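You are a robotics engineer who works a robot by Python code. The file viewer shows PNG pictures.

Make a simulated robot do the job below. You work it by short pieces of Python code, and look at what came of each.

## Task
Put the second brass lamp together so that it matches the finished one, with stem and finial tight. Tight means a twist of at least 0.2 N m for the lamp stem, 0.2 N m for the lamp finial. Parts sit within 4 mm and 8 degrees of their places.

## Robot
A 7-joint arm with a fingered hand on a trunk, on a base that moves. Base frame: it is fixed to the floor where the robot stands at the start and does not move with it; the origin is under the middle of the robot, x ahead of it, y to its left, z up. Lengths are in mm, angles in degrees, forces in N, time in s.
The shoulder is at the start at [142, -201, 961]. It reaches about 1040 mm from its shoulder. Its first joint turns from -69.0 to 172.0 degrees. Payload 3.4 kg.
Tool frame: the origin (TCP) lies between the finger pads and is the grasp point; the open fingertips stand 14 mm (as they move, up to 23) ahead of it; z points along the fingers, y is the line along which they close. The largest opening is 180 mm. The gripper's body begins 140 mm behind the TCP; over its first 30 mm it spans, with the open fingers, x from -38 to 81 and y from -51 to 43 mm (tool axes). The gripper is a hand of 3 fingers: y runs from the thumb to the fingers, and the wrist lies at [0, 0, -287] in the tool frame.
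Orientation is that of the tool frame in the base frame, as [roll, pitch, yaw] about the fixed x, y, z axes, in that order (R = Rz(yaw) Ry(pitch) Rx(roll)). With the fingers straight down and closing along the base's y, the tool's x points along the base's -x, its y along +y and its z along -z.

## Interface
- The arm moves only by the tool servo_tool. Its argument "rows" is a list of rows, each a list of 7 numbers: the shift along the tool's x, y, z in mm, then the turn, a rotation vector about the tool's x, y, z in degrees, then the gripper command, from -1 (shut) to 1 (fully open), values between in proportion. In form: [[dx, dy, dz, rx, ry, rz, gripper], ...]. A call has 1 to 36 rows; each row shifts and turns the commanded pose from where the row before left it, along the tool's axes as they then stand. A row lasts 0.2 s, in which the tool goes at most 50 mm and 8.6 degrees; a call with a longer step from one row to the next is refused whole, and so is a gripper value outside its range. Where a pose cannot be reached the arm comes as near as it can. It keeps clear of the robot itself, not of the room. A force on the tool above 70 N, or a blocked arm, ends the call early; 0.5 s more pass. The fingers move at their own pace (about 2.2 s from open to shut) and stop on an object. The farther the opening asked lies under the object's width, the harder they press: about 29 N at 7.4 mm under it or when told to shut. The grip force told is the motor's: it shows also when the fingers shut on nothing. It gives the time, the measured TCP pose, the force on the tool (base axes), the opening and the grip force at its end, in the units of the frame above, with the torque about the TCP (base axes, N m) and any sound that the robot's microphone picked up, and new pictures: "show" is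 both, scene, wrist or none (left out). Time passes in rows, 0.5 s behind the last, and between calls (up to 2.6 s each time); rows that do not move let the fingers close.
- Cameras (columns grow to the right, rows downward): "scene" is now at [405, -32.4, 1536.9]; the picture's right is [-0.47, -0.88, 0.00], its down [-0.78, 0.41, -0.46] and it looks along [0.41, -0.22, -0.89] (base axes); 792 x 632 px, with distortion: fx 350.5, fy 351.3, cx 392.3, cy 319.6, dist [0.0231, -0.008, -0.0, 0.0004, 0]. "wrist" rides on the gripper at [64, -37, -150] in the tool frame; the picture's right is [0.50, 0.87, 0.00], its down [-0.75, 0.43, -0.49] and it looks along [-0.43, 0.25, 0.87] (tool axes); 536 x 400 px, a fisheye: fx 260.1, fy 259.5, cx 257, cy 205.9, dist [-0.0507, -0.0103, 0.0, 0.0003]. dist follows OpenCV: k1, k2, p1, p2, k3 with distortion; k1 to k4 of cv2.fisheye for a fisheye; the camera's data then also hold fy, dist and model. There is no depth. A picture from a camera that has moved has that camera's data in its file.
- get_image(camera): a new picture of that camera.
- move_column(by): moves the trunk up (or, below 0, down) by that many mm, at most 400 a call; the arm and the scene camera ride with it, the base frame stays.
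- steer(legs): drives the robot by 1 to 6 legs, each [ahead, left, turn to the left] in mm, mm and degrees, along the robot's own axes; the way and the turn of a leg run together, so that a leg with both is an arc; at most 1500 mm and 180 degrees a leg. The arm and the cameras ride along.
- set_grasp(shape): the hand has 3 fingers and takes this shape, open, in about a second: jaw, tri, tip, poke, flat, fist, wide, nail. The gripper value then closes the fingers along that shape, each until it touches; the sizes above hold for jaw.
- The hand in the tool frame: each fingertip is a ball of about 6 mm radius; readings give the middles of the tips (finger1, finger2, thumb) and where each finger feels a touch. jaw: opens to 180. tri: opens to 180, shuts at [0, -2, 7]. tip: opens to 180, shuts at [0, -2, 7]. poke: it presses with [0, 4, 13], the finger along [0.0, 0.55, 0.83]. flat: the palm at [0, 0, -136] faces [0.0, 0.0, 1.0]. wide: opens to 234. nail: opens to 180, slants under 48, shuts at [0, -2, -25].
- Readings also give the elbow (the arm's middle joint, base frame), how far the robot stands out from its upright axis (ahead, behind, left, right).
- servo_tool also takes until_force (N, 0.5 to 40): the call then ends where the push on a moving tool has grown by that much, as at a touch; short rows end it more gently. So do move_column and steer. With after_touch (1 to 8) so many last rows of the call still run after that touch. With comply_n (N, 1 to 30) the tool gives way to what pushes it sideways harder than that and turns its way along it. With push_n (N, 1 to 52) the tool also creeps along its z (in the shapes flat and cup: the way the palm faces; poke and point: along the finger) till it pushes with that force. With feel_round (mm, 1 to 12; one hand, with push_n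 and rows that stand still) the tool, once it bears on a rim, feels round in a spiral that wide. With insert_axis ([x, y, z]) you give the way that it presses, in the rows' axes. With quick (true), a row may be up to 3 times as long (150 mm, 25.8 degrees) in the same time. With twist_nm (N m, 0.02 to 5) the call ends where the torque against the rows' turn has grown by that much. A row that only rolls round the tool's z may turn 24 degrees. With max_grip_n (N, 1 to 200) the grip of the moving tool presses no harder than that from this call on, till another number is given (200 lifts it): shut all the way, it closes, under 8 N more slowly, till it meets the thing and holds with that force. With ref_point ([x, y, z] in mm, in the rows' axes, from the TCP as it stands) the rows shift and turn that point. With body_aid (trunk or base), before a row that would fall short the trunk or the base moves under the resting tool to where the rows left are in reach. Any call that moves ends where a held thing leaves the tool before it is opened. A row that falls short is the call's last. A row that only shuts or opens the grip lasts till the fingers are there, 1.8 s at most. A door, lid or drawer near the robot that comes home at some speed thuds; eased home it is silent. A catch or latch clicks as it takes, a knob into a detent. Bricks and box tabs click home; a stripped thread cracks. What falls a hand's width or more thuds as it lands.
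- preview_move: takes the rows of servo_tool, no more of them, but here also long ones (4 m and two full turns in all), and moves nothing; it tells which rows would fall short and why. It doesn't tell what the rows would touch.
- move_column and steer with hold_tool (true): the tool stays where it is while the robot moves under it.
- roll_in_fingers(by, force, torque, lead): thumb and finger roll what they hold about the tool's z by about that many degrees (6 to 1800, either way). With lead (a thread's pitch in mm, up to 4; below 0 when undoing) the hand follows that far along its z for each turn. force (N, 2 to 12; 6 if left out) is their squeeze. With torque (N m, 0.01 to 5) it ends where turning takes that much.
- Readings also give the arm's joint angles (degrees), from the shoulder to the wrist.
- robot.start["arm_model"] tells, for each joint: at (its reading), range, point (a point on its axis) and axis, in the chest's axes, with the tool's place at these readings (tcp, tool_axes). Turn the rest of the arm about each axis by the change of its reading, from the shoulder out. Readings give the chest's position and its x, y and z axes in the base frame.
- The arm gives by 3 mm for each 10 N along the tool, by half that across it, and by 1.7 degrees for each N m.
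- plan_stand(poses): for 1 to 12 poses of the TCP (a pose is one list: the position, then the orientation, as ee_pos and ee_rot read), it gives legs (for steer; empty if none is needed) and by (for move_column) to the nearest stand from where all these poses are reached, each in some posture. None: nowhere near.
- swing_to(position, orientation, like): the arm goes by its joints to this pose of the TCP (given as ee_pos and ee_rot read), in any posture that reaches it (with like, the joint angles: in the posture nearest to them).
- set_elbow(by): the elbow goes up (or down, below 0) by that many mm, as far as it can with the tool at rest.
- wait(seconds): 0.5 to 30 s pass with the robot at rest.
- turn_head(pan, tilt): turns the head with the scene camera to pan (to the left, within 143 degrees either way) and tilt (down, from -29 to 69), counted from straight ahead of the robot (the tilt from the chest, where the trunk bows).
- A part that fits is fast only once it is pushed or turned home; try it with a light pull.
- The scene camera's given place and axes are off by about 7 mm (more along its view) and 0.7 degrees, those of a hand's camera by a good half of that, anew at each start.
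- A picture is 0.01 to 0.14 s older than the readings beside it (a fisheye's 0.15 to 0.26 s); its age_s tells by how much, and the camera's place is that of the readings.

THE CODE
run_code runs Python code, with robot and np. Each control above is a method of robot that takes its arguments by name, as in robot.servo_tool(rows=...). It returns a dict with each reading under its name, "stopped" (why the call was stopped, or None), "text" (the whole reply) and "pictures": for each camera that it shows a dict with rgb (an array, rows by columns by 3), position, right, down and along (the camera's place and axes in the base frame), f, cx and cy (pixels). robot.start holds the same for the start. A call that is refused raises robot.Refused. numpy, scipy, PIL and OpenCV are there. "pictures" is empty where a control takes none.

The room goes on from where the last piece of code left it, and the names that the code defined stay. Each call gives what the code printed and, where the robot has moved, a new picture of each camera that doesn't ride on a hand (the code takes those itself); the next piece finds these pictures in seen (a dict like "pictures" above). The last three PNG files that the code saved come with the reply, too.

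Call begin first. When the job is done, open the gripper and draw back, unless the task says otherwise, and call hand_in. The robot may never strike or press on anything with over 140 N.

Request:
begin()

```text
The code runs in /workdir/runs/start0.
time_s: 0.0
ee_pos: [362.0, 255.6, 1110.1]
ee_rot: [-180.0, -0.1, -179.9]
contact_force: [0.5, -0.7, -0.8]
ft_torque: [-0.03, 0.01, 0.0]
width: 179.8
grasp_force: 0.0
shape: jaw
fingertips: [[82.9, 48.0, 6.8], [-83.2, 47.9, 6.7], [0.5, -96.9, 6.6]]
joint angles: [159.4, -16.2, -56.0, 72.7, 129.6, -115.1, 21.3]
elbow: [384.1, -69.3, 1228.7]
trunk travel left (down, up): [-75.0, 467.0]
robot x, y, heading: [-0.2, 1.9, -0.1]
stands out: [478.0, 256.0, 313.0, 274.0]
chest position: [128.2, 0.3, 968.1]
chest axes: [[0.9091, 0.0002, -0.4165], [0.0, 1.0, 0.0004], [0.4165, -0.0003, 0.9091]]
head pan, tilt: [-27.8, 62.1]
at 0 s; pictures: scene
```

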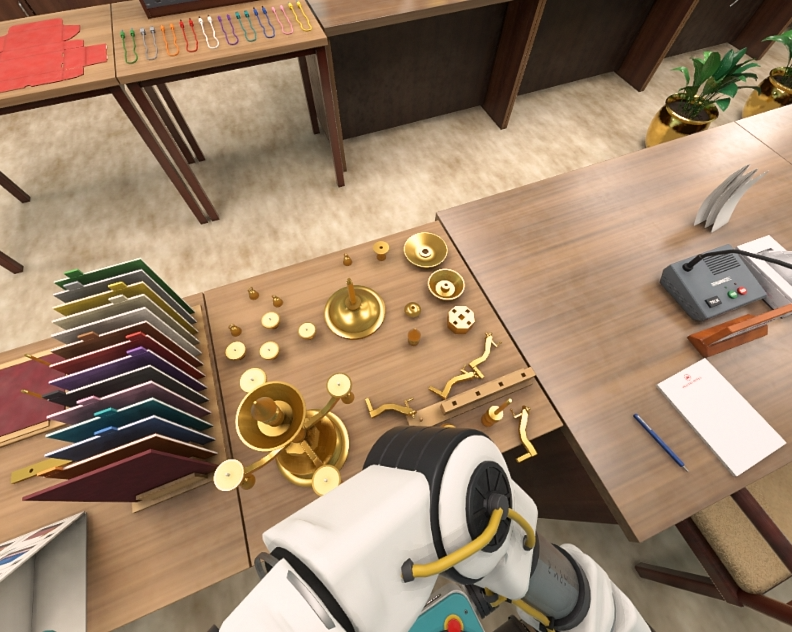

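```python
import numpy as np, cv2
from PIL import Image
print({k:v for k,v in robot.start.items() if k not in('pictures','text')})
p=robot.start['pictures']['scene']
print({k:v for k,v in p.items() if k!='rgb'})
im=Image.fromarray(p['rgb'])
im.crop((190,200,570,520)).resize((1520,1280),Image.LANCZOS).save('a.png')
r=robot.get_image(camera='wrist')
print(r.keys())
w=r['pictures']['wrist']
print({k:v for k,v in w.items() if k!='rgb'})
Image.fromarray(w['rgb']).resize((1072,800),Image.LANCZOS).save('b.png')
```

```text
{'stopped': None, 'time_s': 0.0, 'ee_pos': [362.0, 255.6, 1110.1], 'ee_rot': [-180.0, -0.1, -179.9], 'contact_force': [0.5, -0.7, -0.8], 'ft_torque': [-0.03, 0.01, 0.0], 'width': 179.8, 'grasp_force': 0.0, 'shape': 'jaw', 'fingertips': [[82.9, 48.0, 6.8], [-83.2, 47.9, 6.7], [0.5, -96.9, 6.6]], 'joint angles': [159.4, -16.2, -56.0, 72.7, 129.6, -115.1, 21.3], 'elbow': [384.1, -69.3, 1228.7], 'trunk travel left (down, up)': [-75.0, 467.0], 'robot x, y, heading': [-0.2, 1.9, -0.1], 'stands out': [478.0, 256.0, 313.0, 274.0], 'chest position': [128.2, 0.3, 968.1], 'chest axes': [[0.9091, 0.0002, -0.4165], [0.0, 1.0, 0.0004], [0.4165, -0.0003, 0.9091]], 'head pan, tilt': [-27.8, 62.1], 'arm_model': {'at': [159.4, -16.18, -56.04, 72.66, 129.57, -115.11, 21.34], 'range': [[-66.0, 170.0], [-23.0, 147.0], [-147.0, 147.0], [2.0, 144.0], [-164.0, 164.0], [-115.0, 115.0], [-172.0, 172.0]], 'point': [[15.3, -125.7, -0.8], [15.3, -200.6, -0.7], [53.8, -168.4, 103.2], [124.3, -67.7, 345.0], [86.1, 29.1, 400.8], [26.9, 257.1, 486.3], [50.0, 257.0, 436.4]], 'axis': [[-0.0002, -1.0, 0.0003], [0.9377, -0.0003, -0.3474], [0.3337, 0.279, 0.9005], [-0.7238, -0.5362, 0.4343], [-0.4771, 0.8436, 0.2464], [0.8453, 0.3638, 0.3912], [0.4201, -0.0003, -0.9075]], 'slides': [False, False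, False, False, False, False, False], 'tcp': [147.6, 257.0, 225.7], 'tool_axes': [[-0.9075, 0.0, -0.4201], [0.0001, 1.0, -0.0003], [0.4201, -0.0003, -0.9075]]}}
{'position': array([ 405. ,  -32.4, 1536.9]), 'right': array([-0.4669, -0.8843,  0.0019]), 'down': array([-0.7836,  0.4127, -0.4645]), 'along': array([ 0.4099, -0.2183, -0.8856]), 'f': 350.5, 'cx': 392.3, 'cy': 319.6, 'fy': 351.3, 'dist': array([ 0.0231, -0.008 , -0.    ,  0.0004,  0.    ]), 'model': 'radial', 'age_s': 0.048}
dict_keys(['stopped', 'text', 'taken', 'pictures'])
{'position': array([ 300.1,  219.4, 1258.1]), 'right': array([-0.5005,  0.8657, -0.0011]), 'down': array([0.7535, 0.4363, 0.4917]), 'along': array([ 0.4262,  0.2453, -0.8707]), 'f': 260.1, 'cx': 257.0, 'cy': 205.9, 'fy': 259.5, 'dist': array([-0.0507, -0.0103,  0.    ,  0.0003]), 'model': 'fisheye', 'age_s': 0.19}
at 0 s; pictures: a.png, b.png
```

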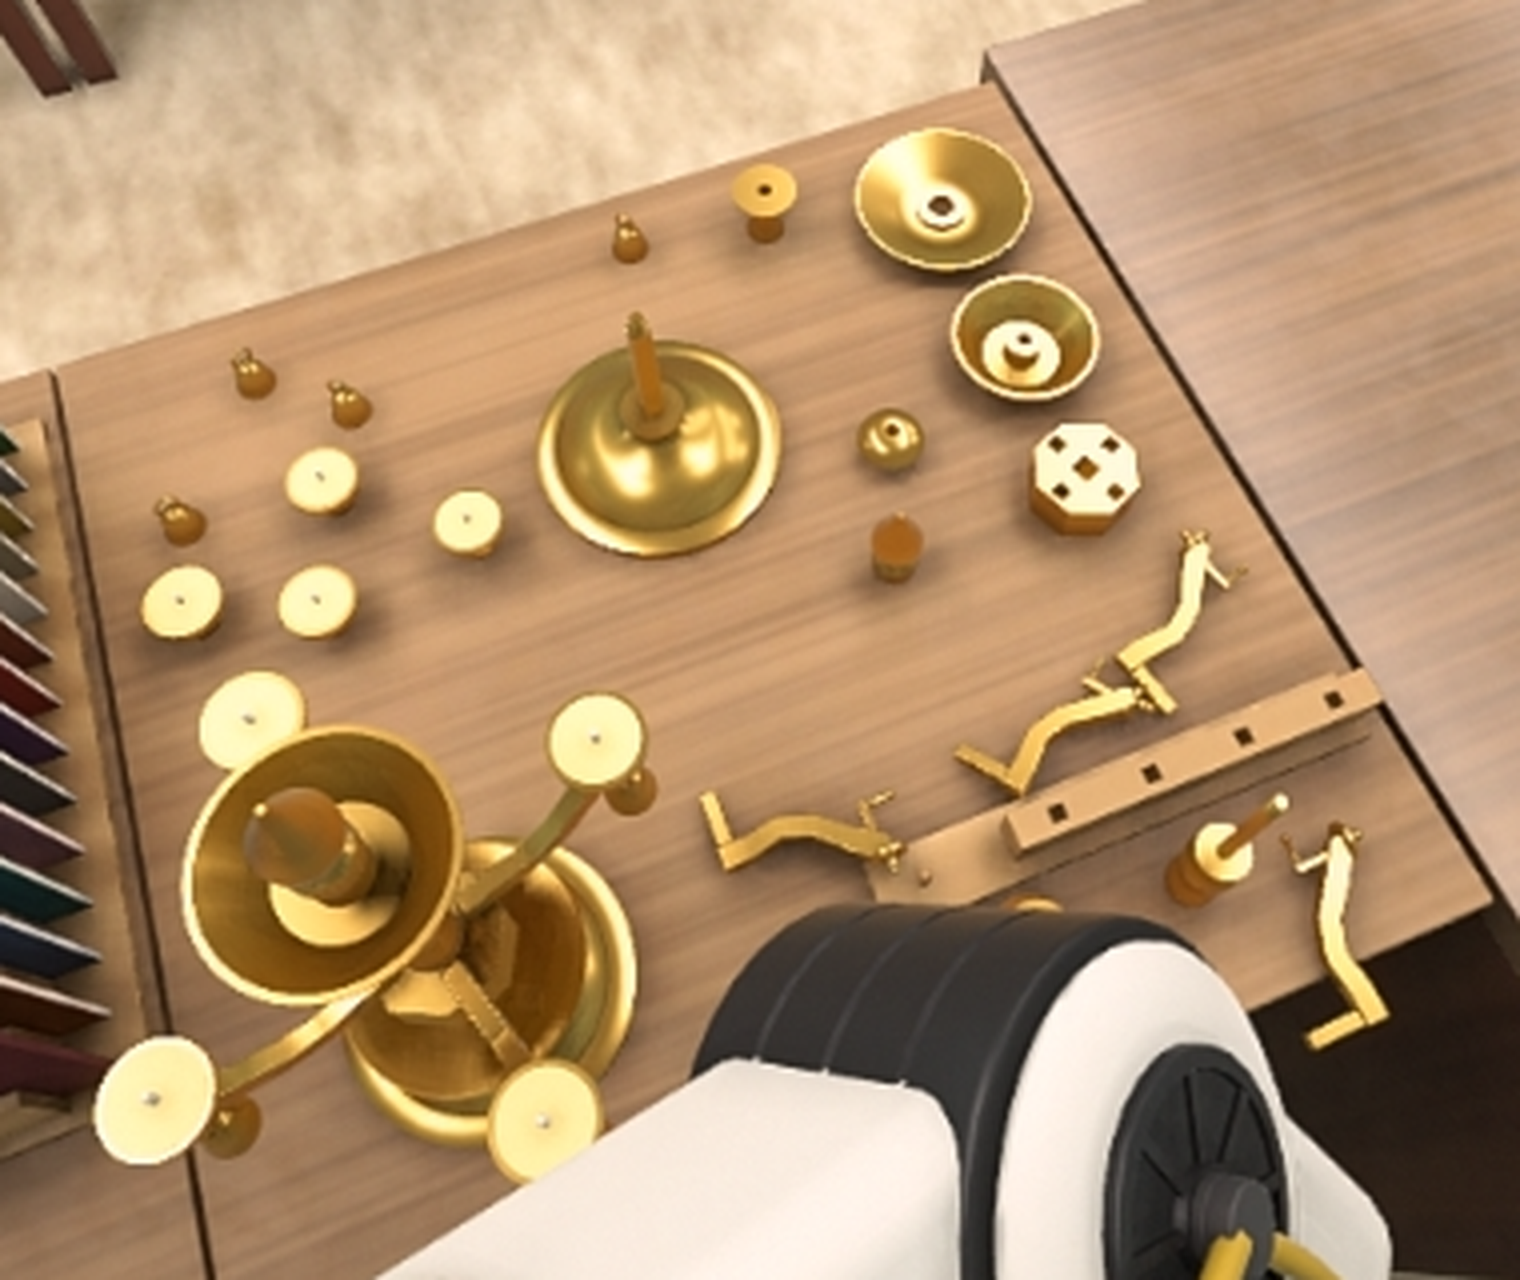

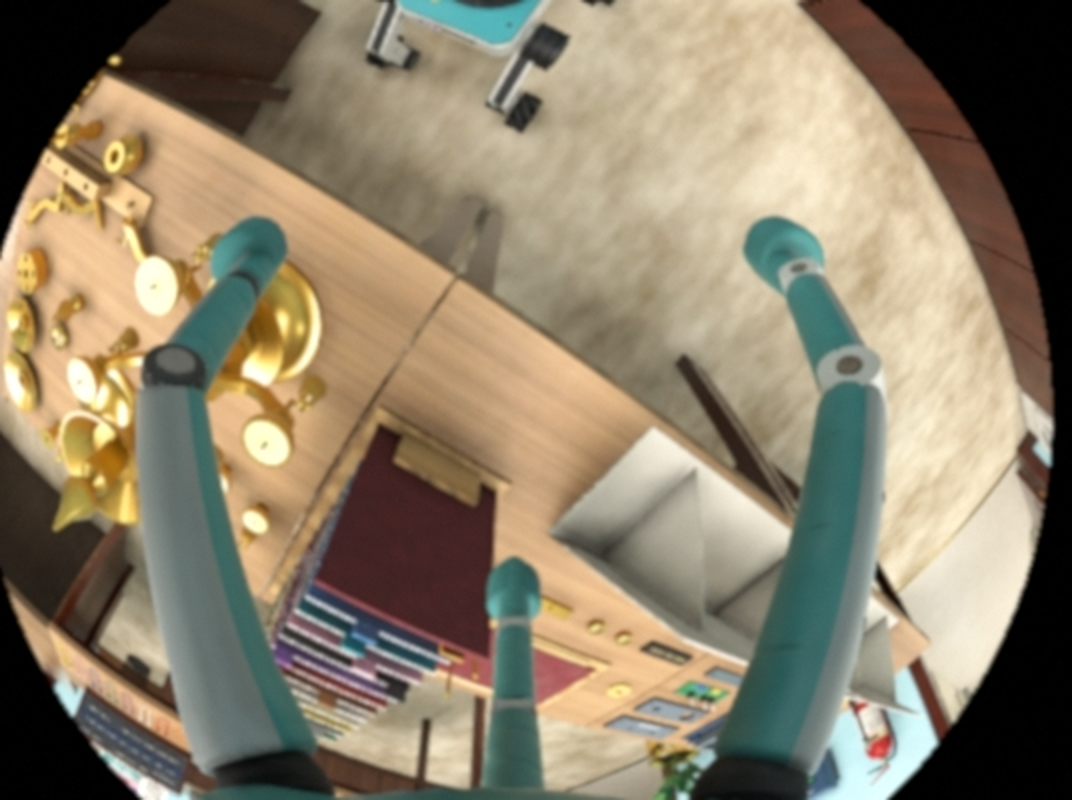

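```python
import time, pickle
helpers = r'''
import numpy as np, cv2, time, datetime, pickle
from PIL import Image, ImageDraw
from scipy.spatial.transform import Rotation as Rot
from scipy.optimize import least_squares
np.set_printoptions(precision=2, suppress=True, linewidth=160)
def Rm(e): return Rot.from_euler('xyz',e,degrees=True).as_matrix()
def Eu(R): return Rot.from_matrix(R).as_euler('xyz',degrees=True)
def Rv(v): return Rot.from_rotvec(np.array(v,float),degrees=True).as_matrix()
def camR(p):
    M=np.array([p['right'],p['down'],p['along']],float).T
    u,s,vt=np.linalg.svd(M); return u@vt
def Kof(p): return np.array([[p['f'],0,p['cx']],[0,p['fy'],p['cy']],[0,0,1.]])
def proj(p,X):
    X=np.atleast_2d(np.array(X,float)); c=(X-p['position'])@camR(p)
    d=p['dist']
    if p['model']=='fisheye':
        r=np.hypot(c[:,0],c[:,1])+1e-12; th=np.arctan2(r,c[:,2]); t2=th*th
        td=th*(1+d[0]*t2+d[1]*t2**2+d[2]*t2**3+d[3]*t2**4)
        x=c[:,0]/r*td; y=c[:,1]/r*td
    else:
        a=c[:,0]/c[:,2]; b=c[:,1]/c[:,2]; r2=a*a+b*b
        k=1+d[0]*r2+d[1]*r2**2+d[4]*r2**3
        x=a*k+2*d[2]*a*b+d[3]*(r2+2*a*a); y=b*k+d[2]*(r2+2*b*b)+2*d[3]*a*b
    return np.stack([x*p['f']+p['cx'],y*p['fy']+p['cy']],1)
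def ray(p,uv):
    uv=np.array(uv,float).reshape(-1,1,2)
    if p['model']=='fisheye':
        x=(uv[:,0,0]-p['cx'])/p['f']; y=(uv[:,0,1]-p['cy'])/p['fy']; td=np.hypot(x,y)+1e-12; d=p['dist']; th=td.copy()
        for i in range(20):
            t2=th*th; th=td/(1+d[0]*t2+d[1]*t2**2+d[2]*t2**3+d[3]*t2**4)
        v=np.stack([x/td*np.sin(th),y/td*np.sin(th),np.cos(th)],1)
    else:
        n=cv2.undistortPoints(uv,Kof(p),np.array(p['dist'],float)).reshape(-1,2)
        v=np.c_[n,np.ones(len(n))]; v/=np.linalg.norm(v,axis=1)[:,None]
    v=v@camR(p).T
    return v[0] if len(v)==1 else v
def onz(p,uv,z):
    v=np.atleast_2d(ray(p,uv)); t=(z-p['position'][2])/v[:,2]; X=p['position']+v*t[:,None]
    return X[0] if len(X)==1 else X
def tri(obs):
    A=np.zeros((3,3)); b=np.zeros(3)
    for p,uv in obs:
        v=ray(p,uv); M=np.eye(3)-np.outer(v,v); A+=M; b+=M@p['position']
    X=np.linalg.solve(A,b)
    return X,[float(np.round(np.linalg.norm(proj(p,X)[0]-uv),1)) for p,uv in obs]
def crop(p,box,s,name=None,grid=0,marks=None):
    x0,y0,x1,y1=[int(b) for b in box]
    im=Image.fromarray(p['rgb']).crop((x0,y0,x1,y1)).resize((int((x1-x0)*s),int((y1-y0)*s)),Image.BICUBIC)
    d=ImageDraw.Draw(im)
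    if grid:
        for x in range((x0//grid+1)*grid,x1,grid):
            X=(x-x0+.5)*s; d.line([X,0,X,10],fill=(0,0,255)); d.text((X+2,10),str(x),fill=(0,0,255))
            for y in range((y0//grid+1)*grid,y1,grid):
                Y=(y-y0+.5)*s; d.ellipse([X-1,Y-1,X+1,Y+1],fill=(0,0,255))
        for y in range((y0//grid+1)*grid,y1,grid):
            Y=(y-y0+.5)*s; d.line([0,Y,10,Y],fill=(0,0,255)); d.text((12,Y-5),str(y),fill=(0,0,255))
    if marks is not None:
        for u,v in proj(p,marks):
            X=(u-x0+.5)*s; Y=(v-y0+.5)*s; d.ellipse([X-1.5,Y-1.5,X+1.5,Y+1.5],fill=(255,0,0))
    if name: im.save(name)
    return im
'''
open('h1.py','w').write(helpers); exec(helpers)
S0=robot.start['pictures']['scene']; W0=w
def sc(u,v): return (190+u/4-.5,200+v/4-.5)
def wc(u,v): return (u/2-.5,v/2-.5)
print('cup near',tri([(S0,sc(545,1122)),(W0,wc(157,286))]))
print('cup left',tri([(S0,sc(153,1099)),(W0,wc(267,441))]))
print('cup right',tri([(S0,sc(595,738)),(W0,wc(83,380))]))
print('finial',tri([(S0,sc(260,810)),(W0,wc(55,528))]))
print('corner',tri([(S0,sc(1490,905)),(W0,wc(105,72))]))
print('peg',tri([(S0,sc(923,880)),(W0,wc(131,206))]))
print('seam',tri([(S0,(249,566)),(W0,wc(457,277))]))
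```

```text
cup near (array([476.96,  36.93, 973.61]), [0.9, 0.9])
cup left (array([550.67, 158.99, 973.77]), [1.7, 1.7])
cup right (array([600.5 , -37.29, 971.46]), [1.1, 1.0])
finial (array([ 574.85,   60.11, 1121.87]), [1.2, 1.2])
corner (array([ 378.39, -484.16,  631.57]), [8.5, 4.8])
peg (array([ 515.82, -159.1 ,  786.11]), [0.1, 0.1])
seam (array([437.67, 234.42, 774.18]), [1.6, 1.4])
at 0 s; pictures: none, as the robot has not moved
```

```python
helpers2 = r'''
ST={'r':robot.start,'g':1.0} if 'ST' not in globals() else ST
PICS={} if 'PICS' not in globals() else PICS
def upd(r):
    if 'ee_pos' in r: ST['r']=r
    return r
def pose():
    r=ST['r']; return np.array(r['ee_pos'],float),Rm(r['ee_rot'])
def brief(r=None,extra=()):
    r=r or ST['r']
    print('t',r['time_s'],'pos',r['ee_pos'],'rot',r['ee_rot'],'F',r['contact_force'],'T',r['ft_torque'],'w',r['width'],'gf',r['grasp_force'],'STOP:' if r['stopped'] else '',r['stopped'] or '',*[(k,r.get(k)) for k in extra])
def mkrows(P0,R0,P1,R1,g,step=30,astep=7):
    dv=Rot.from_matrix(R0.T@R1).as_rotvec(degrees=True)
    n=int(max(1,np.ceil(np.linalg.norm(P1-P0)/step),np.ceil(np.linalg.norm(dv)/astep)))
    rows=[]; R=R0.copy(); d=(P1-P0)/n
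    for i in range(n):
        rows.append([*map(float,R.T@d),*map(float,dv/n),float(g)]); R=R@Rv(dv/n)
    return rows
def servo(rows,**k):
    r=upd(robot.servo_tool(rows=[[float(x) for x in q] for q in rows],**k)); ST['g']=rows[-1][6]; return r
def goto(P=None,R=None,g=None,step=30,astep=7,quiet=False,**k):
    P0,R0=pose(); P=P0 if P is None else np.array(P,float); R=R0 if R is None else R
    g=ST['g'] if g is None else g
    rows=mkrows(P0,R0,P,R,g,step,astep)
    for i in range(0,len(rows),36):
        r=servo(rows[i:i+36],**k)
        if r['stopped']: break
    if not quiet: brief(r)
    return r
def prev(P,R,P0=None):
    Pa,R0=pose()
    rows=mkrows(Pa,R0,np.array(P,float),R,ST['g'],step=max(50,np.linalg.norm(np.array(P)-Pa)/30),astep=12)
    r=robot.preview_move(rows=rows); print(r['text']); return r
def snap(name,cam='wrist'):
    p=robot.get_image(camera=cam)['pictures'][cam]; p['tcp']=pose(); PICS[name]=p
    pickle.dump(p,open('pic_'+name+'.pkl','wb')); return p
def show(p,name='a.png',s=2):
    h,w=p['rgb'].shape[:2]; crop(p,(0,0,w,h),s,name)
def Rdown(yaw): return Rm([180,0,yaw])
def ortho(p,z,x0,x1,y0,y1,s=2,name=None,grid=50):
    xs=np.arange(x1,x0,-1/s); ys=np.arange(y1,y0,-1/s)
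    Y,X=np.meshgrid(ys,xs); uv=proj(p,np.c_[X.ravel(),Y.ravel(),np.full(X.size,z)]).astype(np.float32)
    im=Image.fromarray(cv2.remap(p['rgb'],uv[:,0].reshape(X.shape),uv[:,1].reshape(X.shape),cv2.INTER_CUBIC))
    d=ImageDraw.Draw(im)
    if grid:
        for x in range(int(np.ceil(x0/grid))*grid,int(x1),grid):
            d.text((2,(x1-x)*s-5),str(x),fill=(0,0,255))
            for y in range(int(np.ceil(y0/grid))*grid,int(y1),grid):
                a,b=(y1-y)*s,(x1-x)*s; d.line([a-3,b,a+3,b],fill=(0,0,255)); d.line([a,b-3,a,b+3],fill=(0,0,255))
        for y in range(int(np.ceil(y0/grid))*grid,int(y1),grid): d.text(((y1-y)*s-10,2),str(y),fill=(0,0,255))
    if name: im.save(name)
    return im
'''
open('h2.py','w').write(helpers2); exec(helpers2)
PICS['S0']=S0; PICS['W0']=W0
ortho(S0,770,380,980,-520,280,1.8,'a.png')
print(robot.start['text'])
for P in ([330,-350,1150],[300,-450,1150],[350,0,1200]):
    prev(P,Rdown(180))
```

```text
time_s: 0.0
ee_pos: [362.0, 255.6, 1110.1]
ee_rot: [-180.0, -0.1, -179.9]
contact_force: [0.5, -0.7, -0.8]
ft_torque: [-0.03, 0.01, 0.0]
width: 179.8
grasp_force: 0.0
shape: jaw
fingertips: [[82.9, 48.0, 6.8], [-83.2, 47.9, 6.7], [0.5, -96.9, 6.6]]
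joint angles: [159.4, -16.2, -56.0, 72.7, 129.6, -115.1, 21.3]
elbow: [384.1, -69.3, 1228.7]
trunk travel left (down, up): [-75.0, 467.0]
robot x, y, heading: [-0.2, 1.9, -0.1]
stands out: [478.0, 256.0, 313.0, 274.0]
chest position: [128.2, 0.3, 968.1]
chest axes: [[0.9091, 0.0002, -0.4165], [0.0, 1.0, 0.0004], [0.4165, -0.0003, 0.9091]]
head pan, tilt: [-27.8, 62.1]
would fall short: row 3, 4, 5, 6, 7, 8, 9, 10, 11, 12, 13 (row 3: the arm would meet the robot's body; short by 34.0 mm and 0.0 degrees; another posture of the arm reaches the last pose; with body_aid the robot looks for a place from which the rows are in reach)
fingertips at the last pose, as now bent (base frame): [[245.0, -301.0, 1143.0], [411.0, -301.0, 1144.0], [327.0, -445.0, 1143.0]]
would fall short: row 3, 4, 5, 6, 7, 8, 9, 10, 11, 12, 13, 14, 15 (row 3: the arm would meet the robot's body; short by 48.0 mm and 0.0 degrees; another posture of the arm reaches the last pose; with body_aid the robot looks for a place from which the rows are in reach)
fingertips at the last pose, as now bent (base frame): [[214.0, -400.0, 1143.0], [380.0, -401.0, 1144.0], [297.0, -544.0, 1144.0]]
would fall short: row 2, 3, 4, 5, 6 (row 2: the arm would meet the robot's body; short by 6.0 mm and 0.0 degrees; the last pose is in reach with the trunk moved by 50.0 mm; with body_aid the robot looks for a place from which the rows are in reach)
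fingertips at the last pose, as now bent (base frame): [[265.0, 49.0, 1193.0], [431.0, 49.0, 1193.0], [348.0, -95.0, 1193.0]]
at 0 s; pictures: scene, a.png
```

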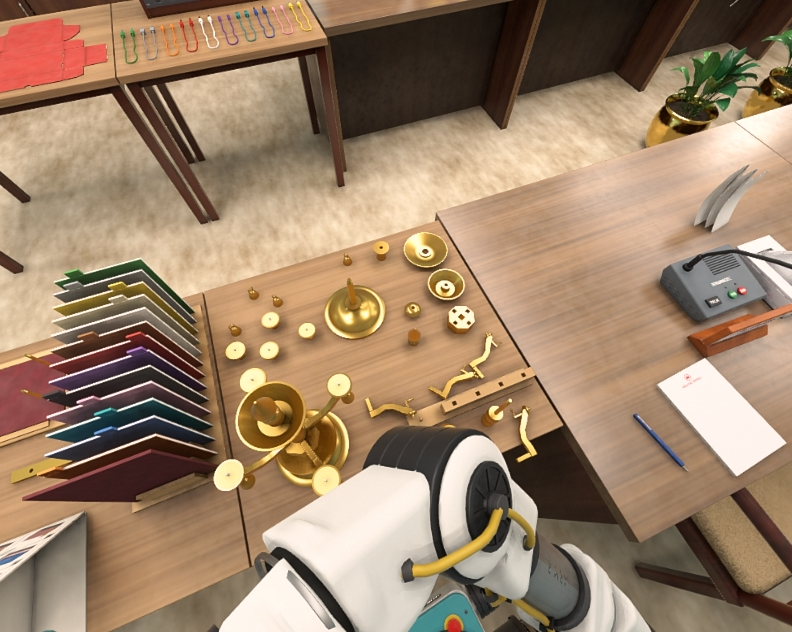

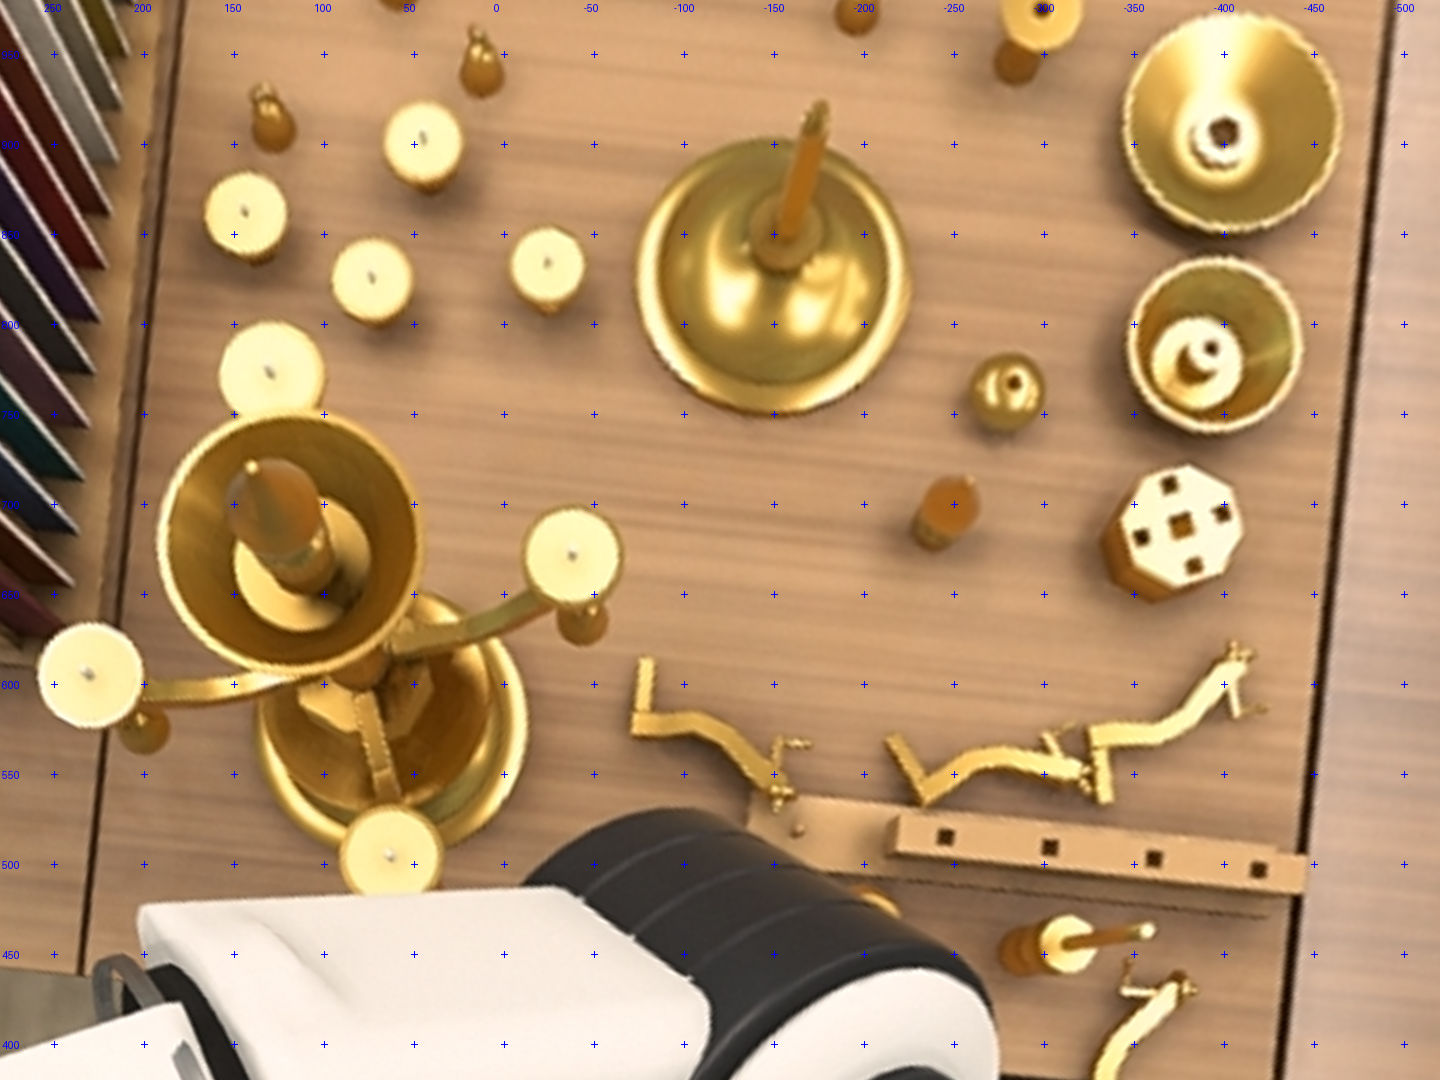

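```python
r=upd(robot.move_column(by=130)); print(r['text'])
for P in ([560,100,1240],[600,-250,1240]):
    prev(P,Rdown(180))
```

```text
time_s: 2.4
ee_pos: [362.0, 255.7, 1238.4]
ee_rot: [-180.0, -0.2, -179.9]
contact_force: [-0.1, -0.6, 0.0]
ft_torque: [0.04, 0.02, 0.04]
width: 179.8
grasp_force: 0.1
shape: jaw
fingertips: [[82.9, 48.0, 6.8], [-83.2, 47.9, 6.7], [0.5, -96.9, 6.6]]
joint angles: [144.8, -15.9, -62.8, 65.5, 127.0, -115.0, 10.4]
elbow: [323.0, -66.9, 1358.6]
trunk travel left (down, up): [-205.0, 337.0]
robot x, y, heading: [-0.2, 1.9, -0.1]
stands out: [454.0, 256.0, 313.0, 274.0]
chest position: [59.2, -0.1, 1099.8]
chest axes: [[0.9825, 0.0001, -0.186], [0.0, 1.0, 0.0004], [0.186, -0.0004, 0.9825]]
head pan, tilt: [-27.8, 62.1]
every row is in reach
fingertips at the last pose, as now bent (base frame): [[476.0, 148.0, 1235.0], [642.0, 148.0, 1236.0], [558.0, 4.0, 1236.0]]
every row is in reach
fingertips at the last pose, as now bent (base frame): [[515.0, -202.0, 1236.0], [681.0, -202.0, 1236.0], [598.0, -346.0, 1236.0]]
at 2 s; pictures: scene
```

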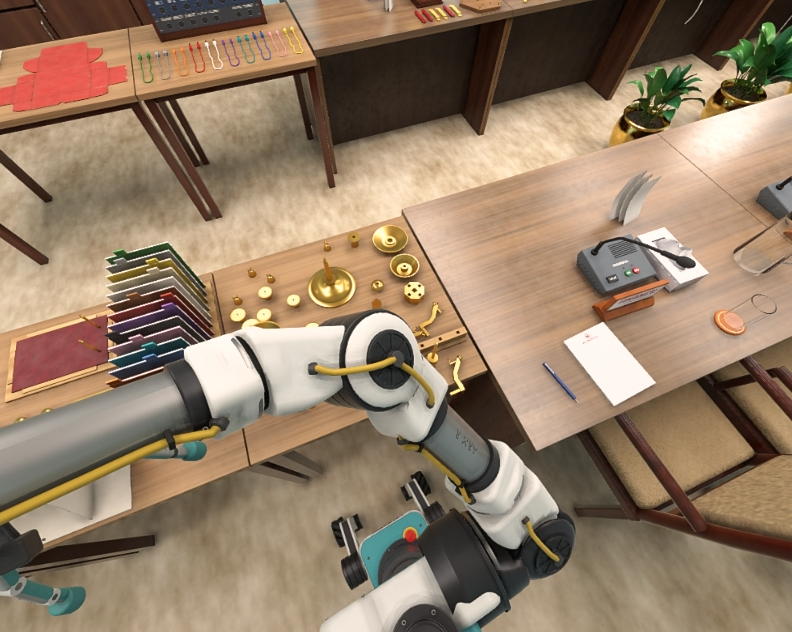

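```python
PICS['S1']=seen['scene']
goto([560,100,1240],Rdown(180)); show(snap('w1'),'a.png')
goto([600,-250,1240],Rdown(180)); show(snap('w2'),'b.png')
print(ST['r']['text'])
```

```text
t 5.8 pos [558.9, 100.8, 1243.0] rot [-180.0, -0.1, -179.9] F [0.3, 0.1, -0.5] T [0.04, 0.0, 0.02] w 179.8 gf 0.1  
t 8.8 pos [596.9, -250.7, 1239.1] rot [179.8, 0.3, 179.9] F [0.1, -0.2, -1.1] T [-0.01, 0.02, 0.02] w 179.8 gf 0.2  
time_s: 8.8
ee_pos: [596.9, -250.7, 1239.1]
ee_rot: [179.8, 0.3, 179.9]
contact_force: [0.1, -0.2, -1.1]
ft_torque: [-0.01, 0.02, 0.02]
width: 179.8
grasp_force: 0.2
shape: jaw
fingertips: [[82.9, 48.0, 6.8], [-83.2, 47.9, 6.7], [0.5, -96.9, 6.6]]
joint angles: [152.2, 32.0, -106.7, 70.6, 127.5, -115.1, -49.4]
elbow: [294.1, -379.2, 1358.2]
joints allow a turn about the tool's z of: [240.0, -120.0]
trunk travel left (down, up): [-205.0, 337.0]
robot x, y, heading: [-0.1, 1.9, -0.1]
stands out: [689.0, 256.0, 239.0, 466.0]
chest position: [59.2, -4.8, 1099.4]
chest axes: [[0.9826, 0.0009, -0.1858], [-0.0001, 1.0, 0.0045], [0.1858, -0.0044, 0.9826]]
head pan, tilt: [-27.8, 62.1]
at 9 s; pictures: scene, a.png, b.png
```

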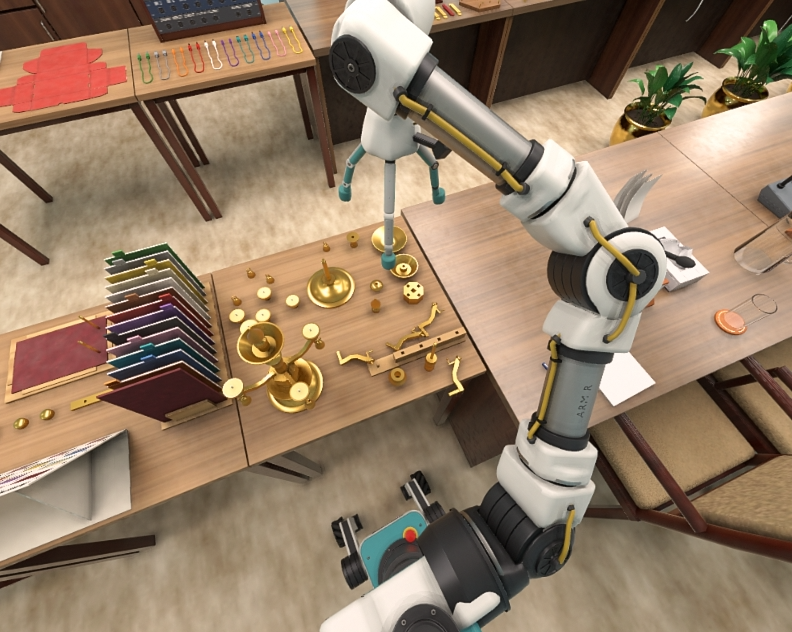

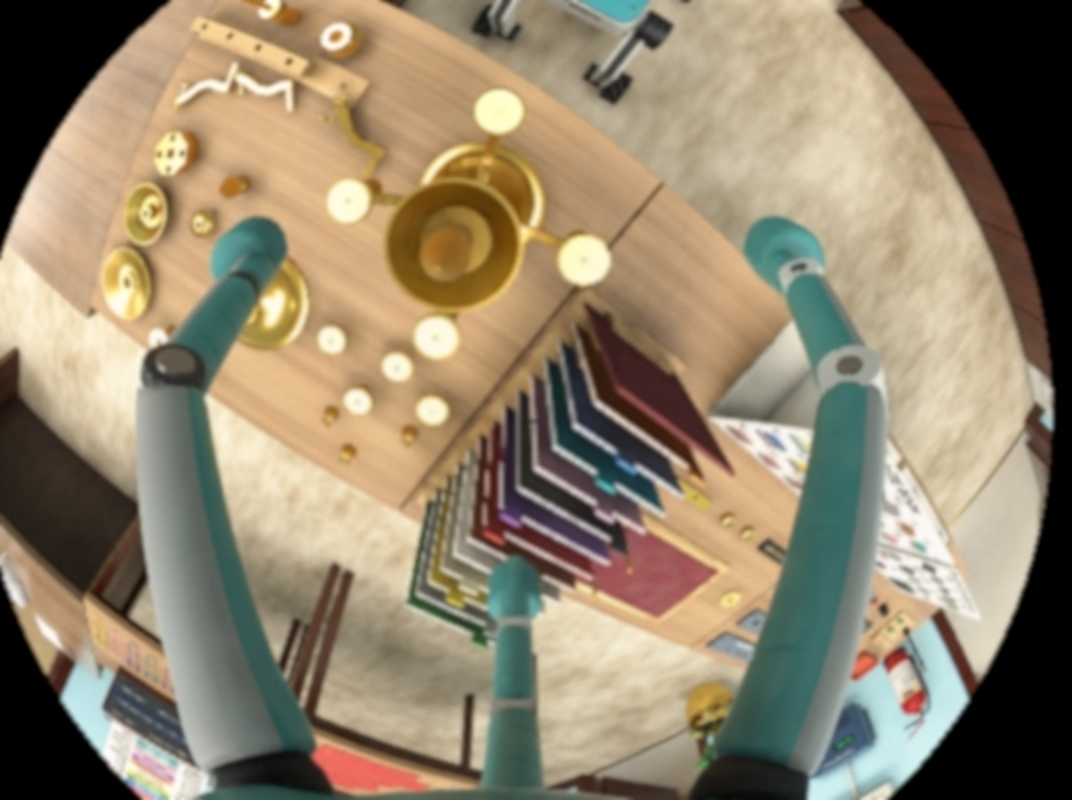

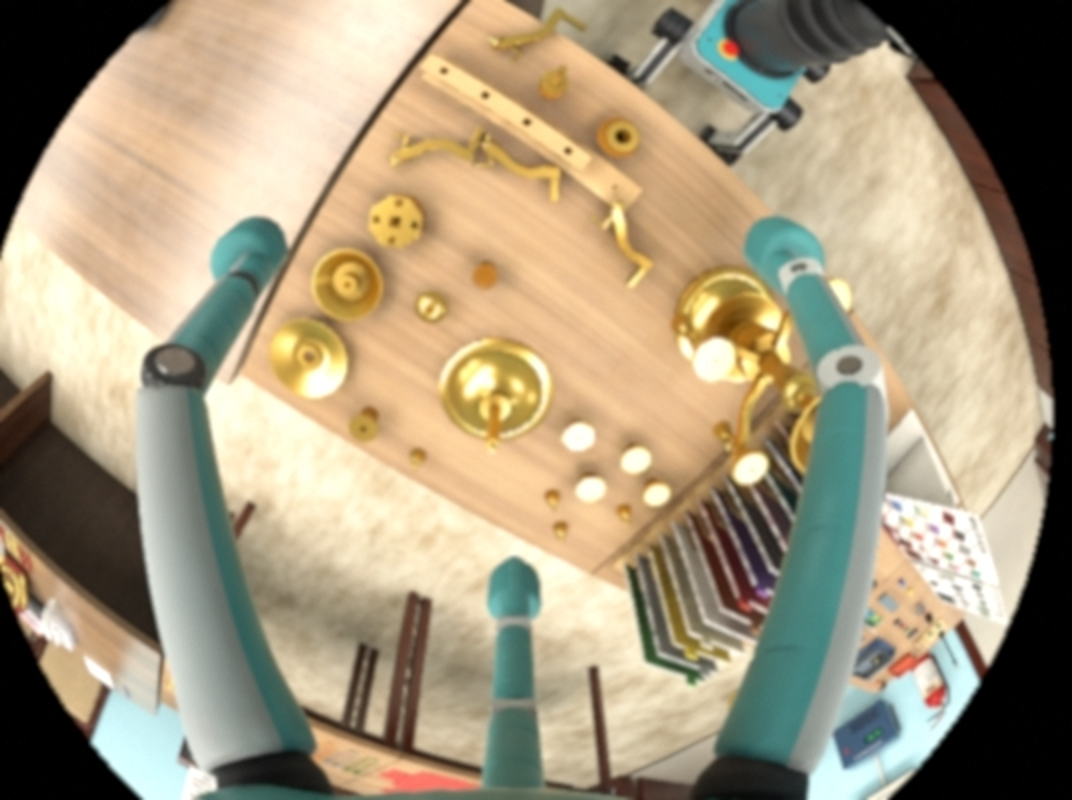

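```python
PICS['S2']=seen['scene']
helpers3=r'''
# camera in tool frame (from readings)
_p=PICS['w2']; _P,_R=_p['tcp']
CAMT=np.array([64.,-37,-150]); CAMR=_R.T@camR(_p)
def lookpose(C,h,pitch):
    """camera at C, heading h, pitch down; camera under the hand"""
    h=np.radians(h); f=np.radians(pitch)
    al=np.array([np.cos(h)*np.cos(f),np.sin(h)*np.cos(f),-np.sin(f)])
    dn=np.array([np.cos(h)*np.sin(f),np.sin(h)*np.sin(f),np.cos(f)])
    Rc=np.array([np.cross(dn,al),dn,al]).T
    R=Rc@CAMR.T
    return np.array(C,float)-R@CAMT,R
def virt(p,T,half,s=4,name=None,up=(0,0,1),marks=None,grid=0,lines=None):
    """pinhole view towards T; half=(half width, half height) in mm at T; s px per mm"""
    T=np.array(T,float); a=T-p['position']; a/=np.linalg.norm(a)
    rt=np.cross(a,up); rt/=np.linalg.norm(rt); u=np.cross(rt,a)
    return plane(p,T,rt,u,half,s,name,marks,grid,lines)
def plane(p,T,rt,u,half,s=4,name=None,marks=None,grid=0,lines=None,off=(0,0)):
    T=np.array(T,float); rt=np.array(rt,float); u=np.array(u,float)
    xs=np.arange(-half[0],half[0],1/s); ys=np.arange(half[1],-half[1],-1/s)
    X,Y=np.meshgrid(xs,ys); Pts=T+X.reshape(-1,1)*rt+Y.reshape(-1,1)*u
    uv=proj(p,Pts).astype(np.float32)
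    im=Image.fromarray(cv2.remap(p['rgb'],uv[:,0].reshape(X.shape),uv[:,1].reshape(X.shape),cv2.INTER_CUBIC))
    d=ImageDraw.Draw(im); n=np.cross(rt,u)
    def topx(M):
        v=np.atleast_2d(M)-p['position']; t=((T-p['position'])@n)/(v@n); Q=p['position']+v*t[:,None]-T
        return np.c_[(Q@rt+half[0])*s,(half[1]-Q@u)*s]
    if grid:
        gx=[x for x in range(int(np.ceil((off[0]-half[0])/grid))*grid,int(off[0]+half[0]),grid)]
        gy=[y for y in range(int(np.ceil((off[1]-half[1])/grid))*grid,int(off[1]+half[1]),grid)]
        for x in gx:
            a=(x-off[0]+half[0])*s; d.text((a-6,1),str(x),fill=(0,0,255))
            for y in gy:
                b=(half[1]-y+off[1])*s; d.ellipse([a-1,b-1,a+1,b+1],fill=(0,0,255))
        for y in gy: d.text((1,(half[1]-y+off[1])*s-5),str(y),fill=(0,0,255))
    if marks is not None:
        for a,b in topx(np.array(marks,float)): d.ellipse([a-1.5,b-1.5,a+1.5,b+1.5],fill=(255,0,0))
    if lines is not None:
        for L in lines: d.line([tuple(q) for q in topx(np.array(L,float))],fill=(255,0,0))
    if name: im.save(name)
    return im
def side(p,T,half,s=4,name=None,grid=10,**k):
    """rectified onto the vertical plane through T that faces the camera"""
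    a=np.array(T,float)-p['position']; a[2]=0; a/=np.linalg.norm(a)
    return plane(p,T,np.cross(a,[0,0,1]),[0,0,1],half,s,name,grid=grid,off=(0,T[2]),**k)
def top(p,T,half,s=4,name=None,grid=10,**k):
    """rectified onto the level plane through T; x up, y left; labels across are -y"""
    return plane(p,T,[0,-1,0],[1,0,0],half,s,name,grid=grid,off=(-T[1],T[0]),**k)
def cat(ims,name='a.png',vert=False):
    if vert:
        o=Image.new('RGB',(max(i.width for i in ims),sum(i.height+4 for i in ims))); y=0
        for i in ims: o.paste(i,(0,y)); y+=i.height+4
    else:
        o=Image.new('RGB',(sum(i.width+4 for i in ims),max(i.height for i in ims))); x=0
        for i in ims: o.paste(i,(x,0)); x+=i.width+4
    if name: o.save(name)
    return o
def tips(P=None,R=None):
    if P is None: P,R=pose()
    return P+np.array(ST['r']['fingertips'])@R.T
'''
open('h3.py','w').write(helpers3); exec(helpers3)
print(CAMR, _R.T@(_p['position']-_P))
P,R=lookpose([640,-290,1080],100,10)
print(P,Eu(R),tips(P,R),P-287*R[:,2])
prev(P,R)
```

```text
[[ 0.5  -0.75 -0.43]
 [ 0.86  0.44  0.25]
 [-0.   -0.49  0.87]] [  63.04  -36.58 -151.36]
[ 611.93 -129.65 1041.74] [ 148.65   41.91 -122.41] [[ 534.41 -168.67 1000.64]
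 [ 600.77  -64.4  1111.6 ]
 [ 698.76 -140.87  999.69]] [ 650.26 -347.88 1224.15]
every row is in reach
fingertips at the last pose, as now bent (base frame): [[536.0, -169.0, 1001.0], [602.0, -64.0, 1112.0], [700.0, -140.0, 1001.0]]
at 9 s; pictures: scene
```

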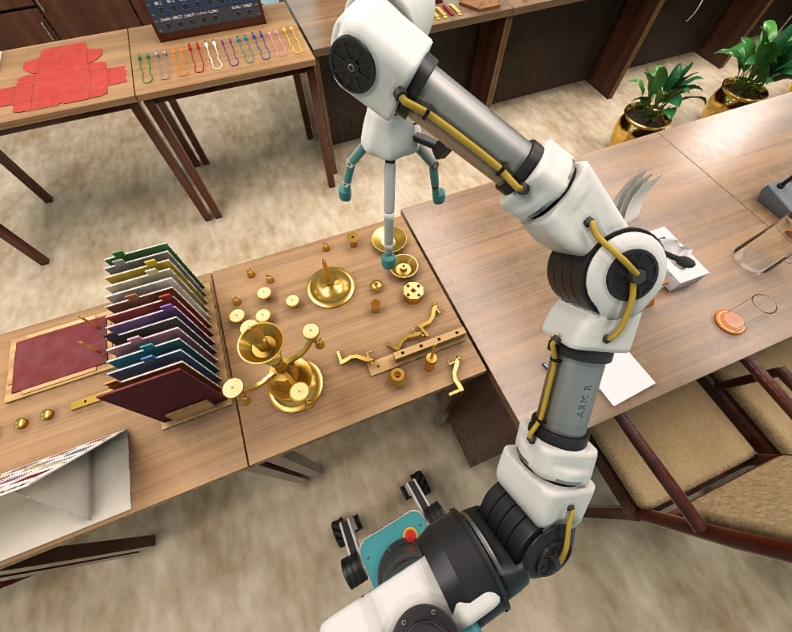

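```python
LA=np.array([575,60,950.])
P,R=lookpose([640,-290,1080],100,10)
goto(P,R); p=snap('w3'); show(p,'a.png')
P,R=lookpose([425,-200,1010],60,5)
print(P,tips(P,R)); q=prev(P,R)
if 'every row' in q['text']:
    goto(P,R); p=snap('w4'); side(p,LA,(150,200),3,'b.png',grid=20)
print(ST['r']['joint angles'],ST['r']['elbow'])
```

```text
t 12.0 pos [613.4, -129.9, 1043.1] rot [148.6, 41.8, -122.7] F [-0.1, -0.3, -0.3] T [-0.03, -0.01, 0.0] w 179.8 gf 0.1  
[507.93 -56.77 986.07] [[ 425.29  -33.65  942.95]
 [ 538.15   -5.11 1061.44]
 [ 569.11 -117.92  941.9 ]]
would fall short: row 4 (row 4: joint 4 at its end (1 is at the shoulder); short by 18.0 mm and 5.0 degrees; another posture of the arm reaches the last pose; with body_aid the robot looks for a place from which the rows are in reach)
fingertips at the last pose, as now bent (base frame): [[426.0, -34.0, 942.0], [538.0, -5.0, 1060.0], [570.0, -117.0, 942.0]]
[121.5, 53.5, -91.2, 89.2, 145.8, -80.0, -120.3] [316.5, -491.5, 1174.2]
at 12 s; pictures: scene, a.png
```

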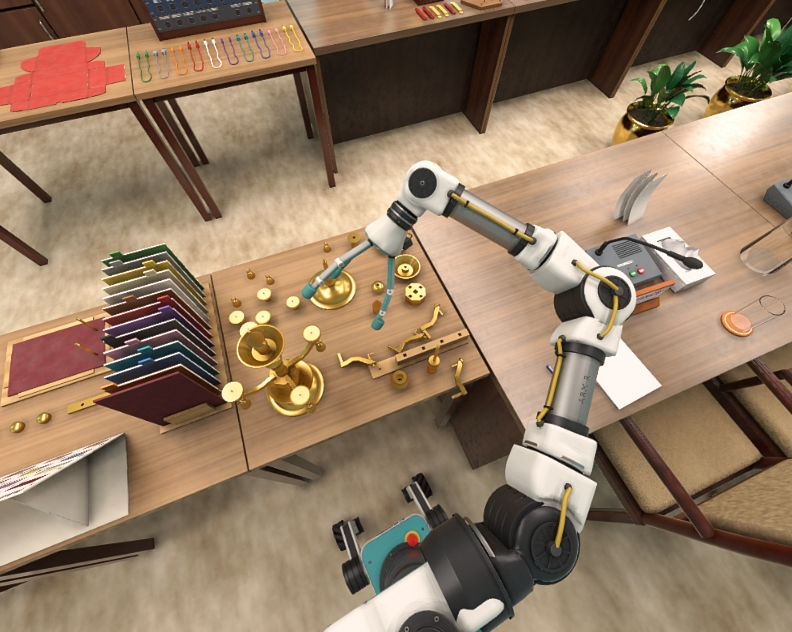

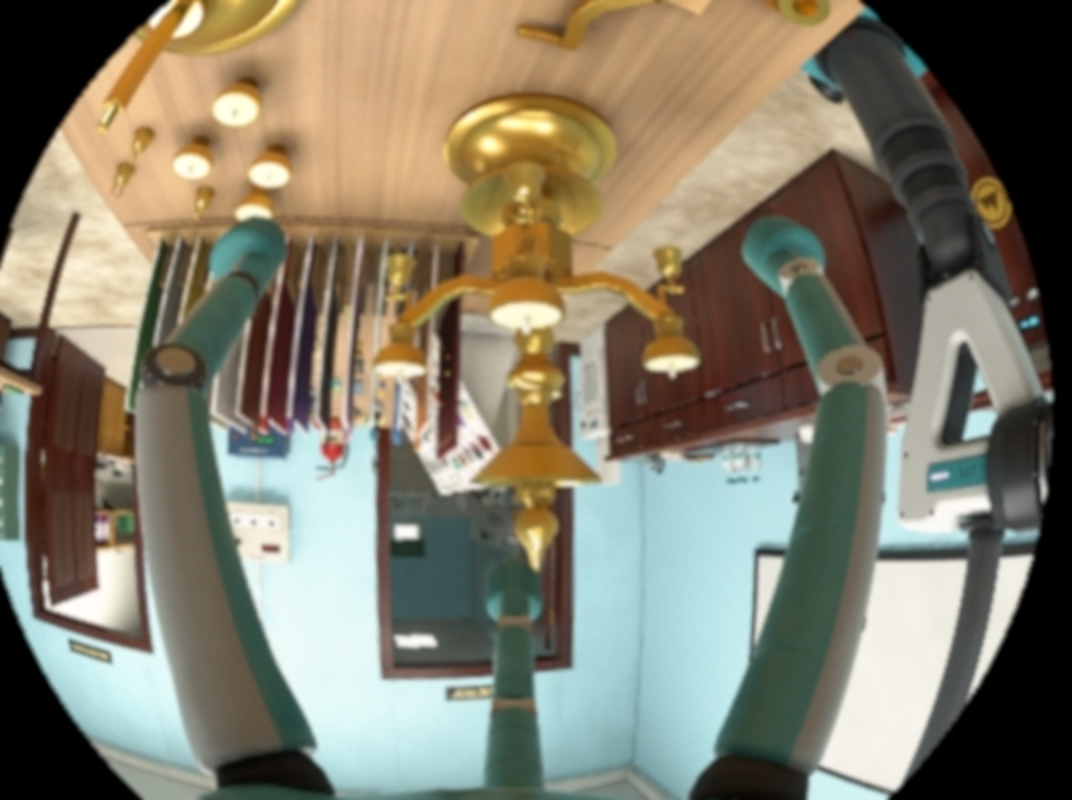

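```python
side(PICS['w3'],LA,(140,195),3,'a.png',grid=20)
P,R=lookpose([640,-260,960],100,8)
print(P,tips(P,R),P-287*R[:,2]); q=prev(P,R)
if 'every row' in q['text']:
    goto(P,R); p=snap('w4'); side(p,LA,(140,195),3,'b.png',grid=20)
print(ST['r']['joint angles'],ST['r']['elbow'])
```

```text
[611.72 -98.43 927.44] [[ 533.94 -136.03  885.49]
 [ 600.99  -35.63  999.57]
 [ 698.29 -108.19  884.5 ]] [ 651.13 -322.8  1102.01]
every row is in reach
fingertips at the last pose, as now bent (base frame): [[535.0, -136.0, 885.0], [601.0, -35.0, 998.0], [698.0, -107.0, 884.0]]
t 14.1 pos [610.2, -96.7, 925.7] rot [146.9, 43.2, -123.5] F [0.4, -1.1, -1.2] T [0.0, 0.02, -0.01] w 179.8 gf 0.0  
[109.3, 53.7, -94.0, 94.5, 142.4, -67.9, -127.8] [325.6, -491.7, 1136.7]
at 14 s; pictures: scene, a.png, b.png
```

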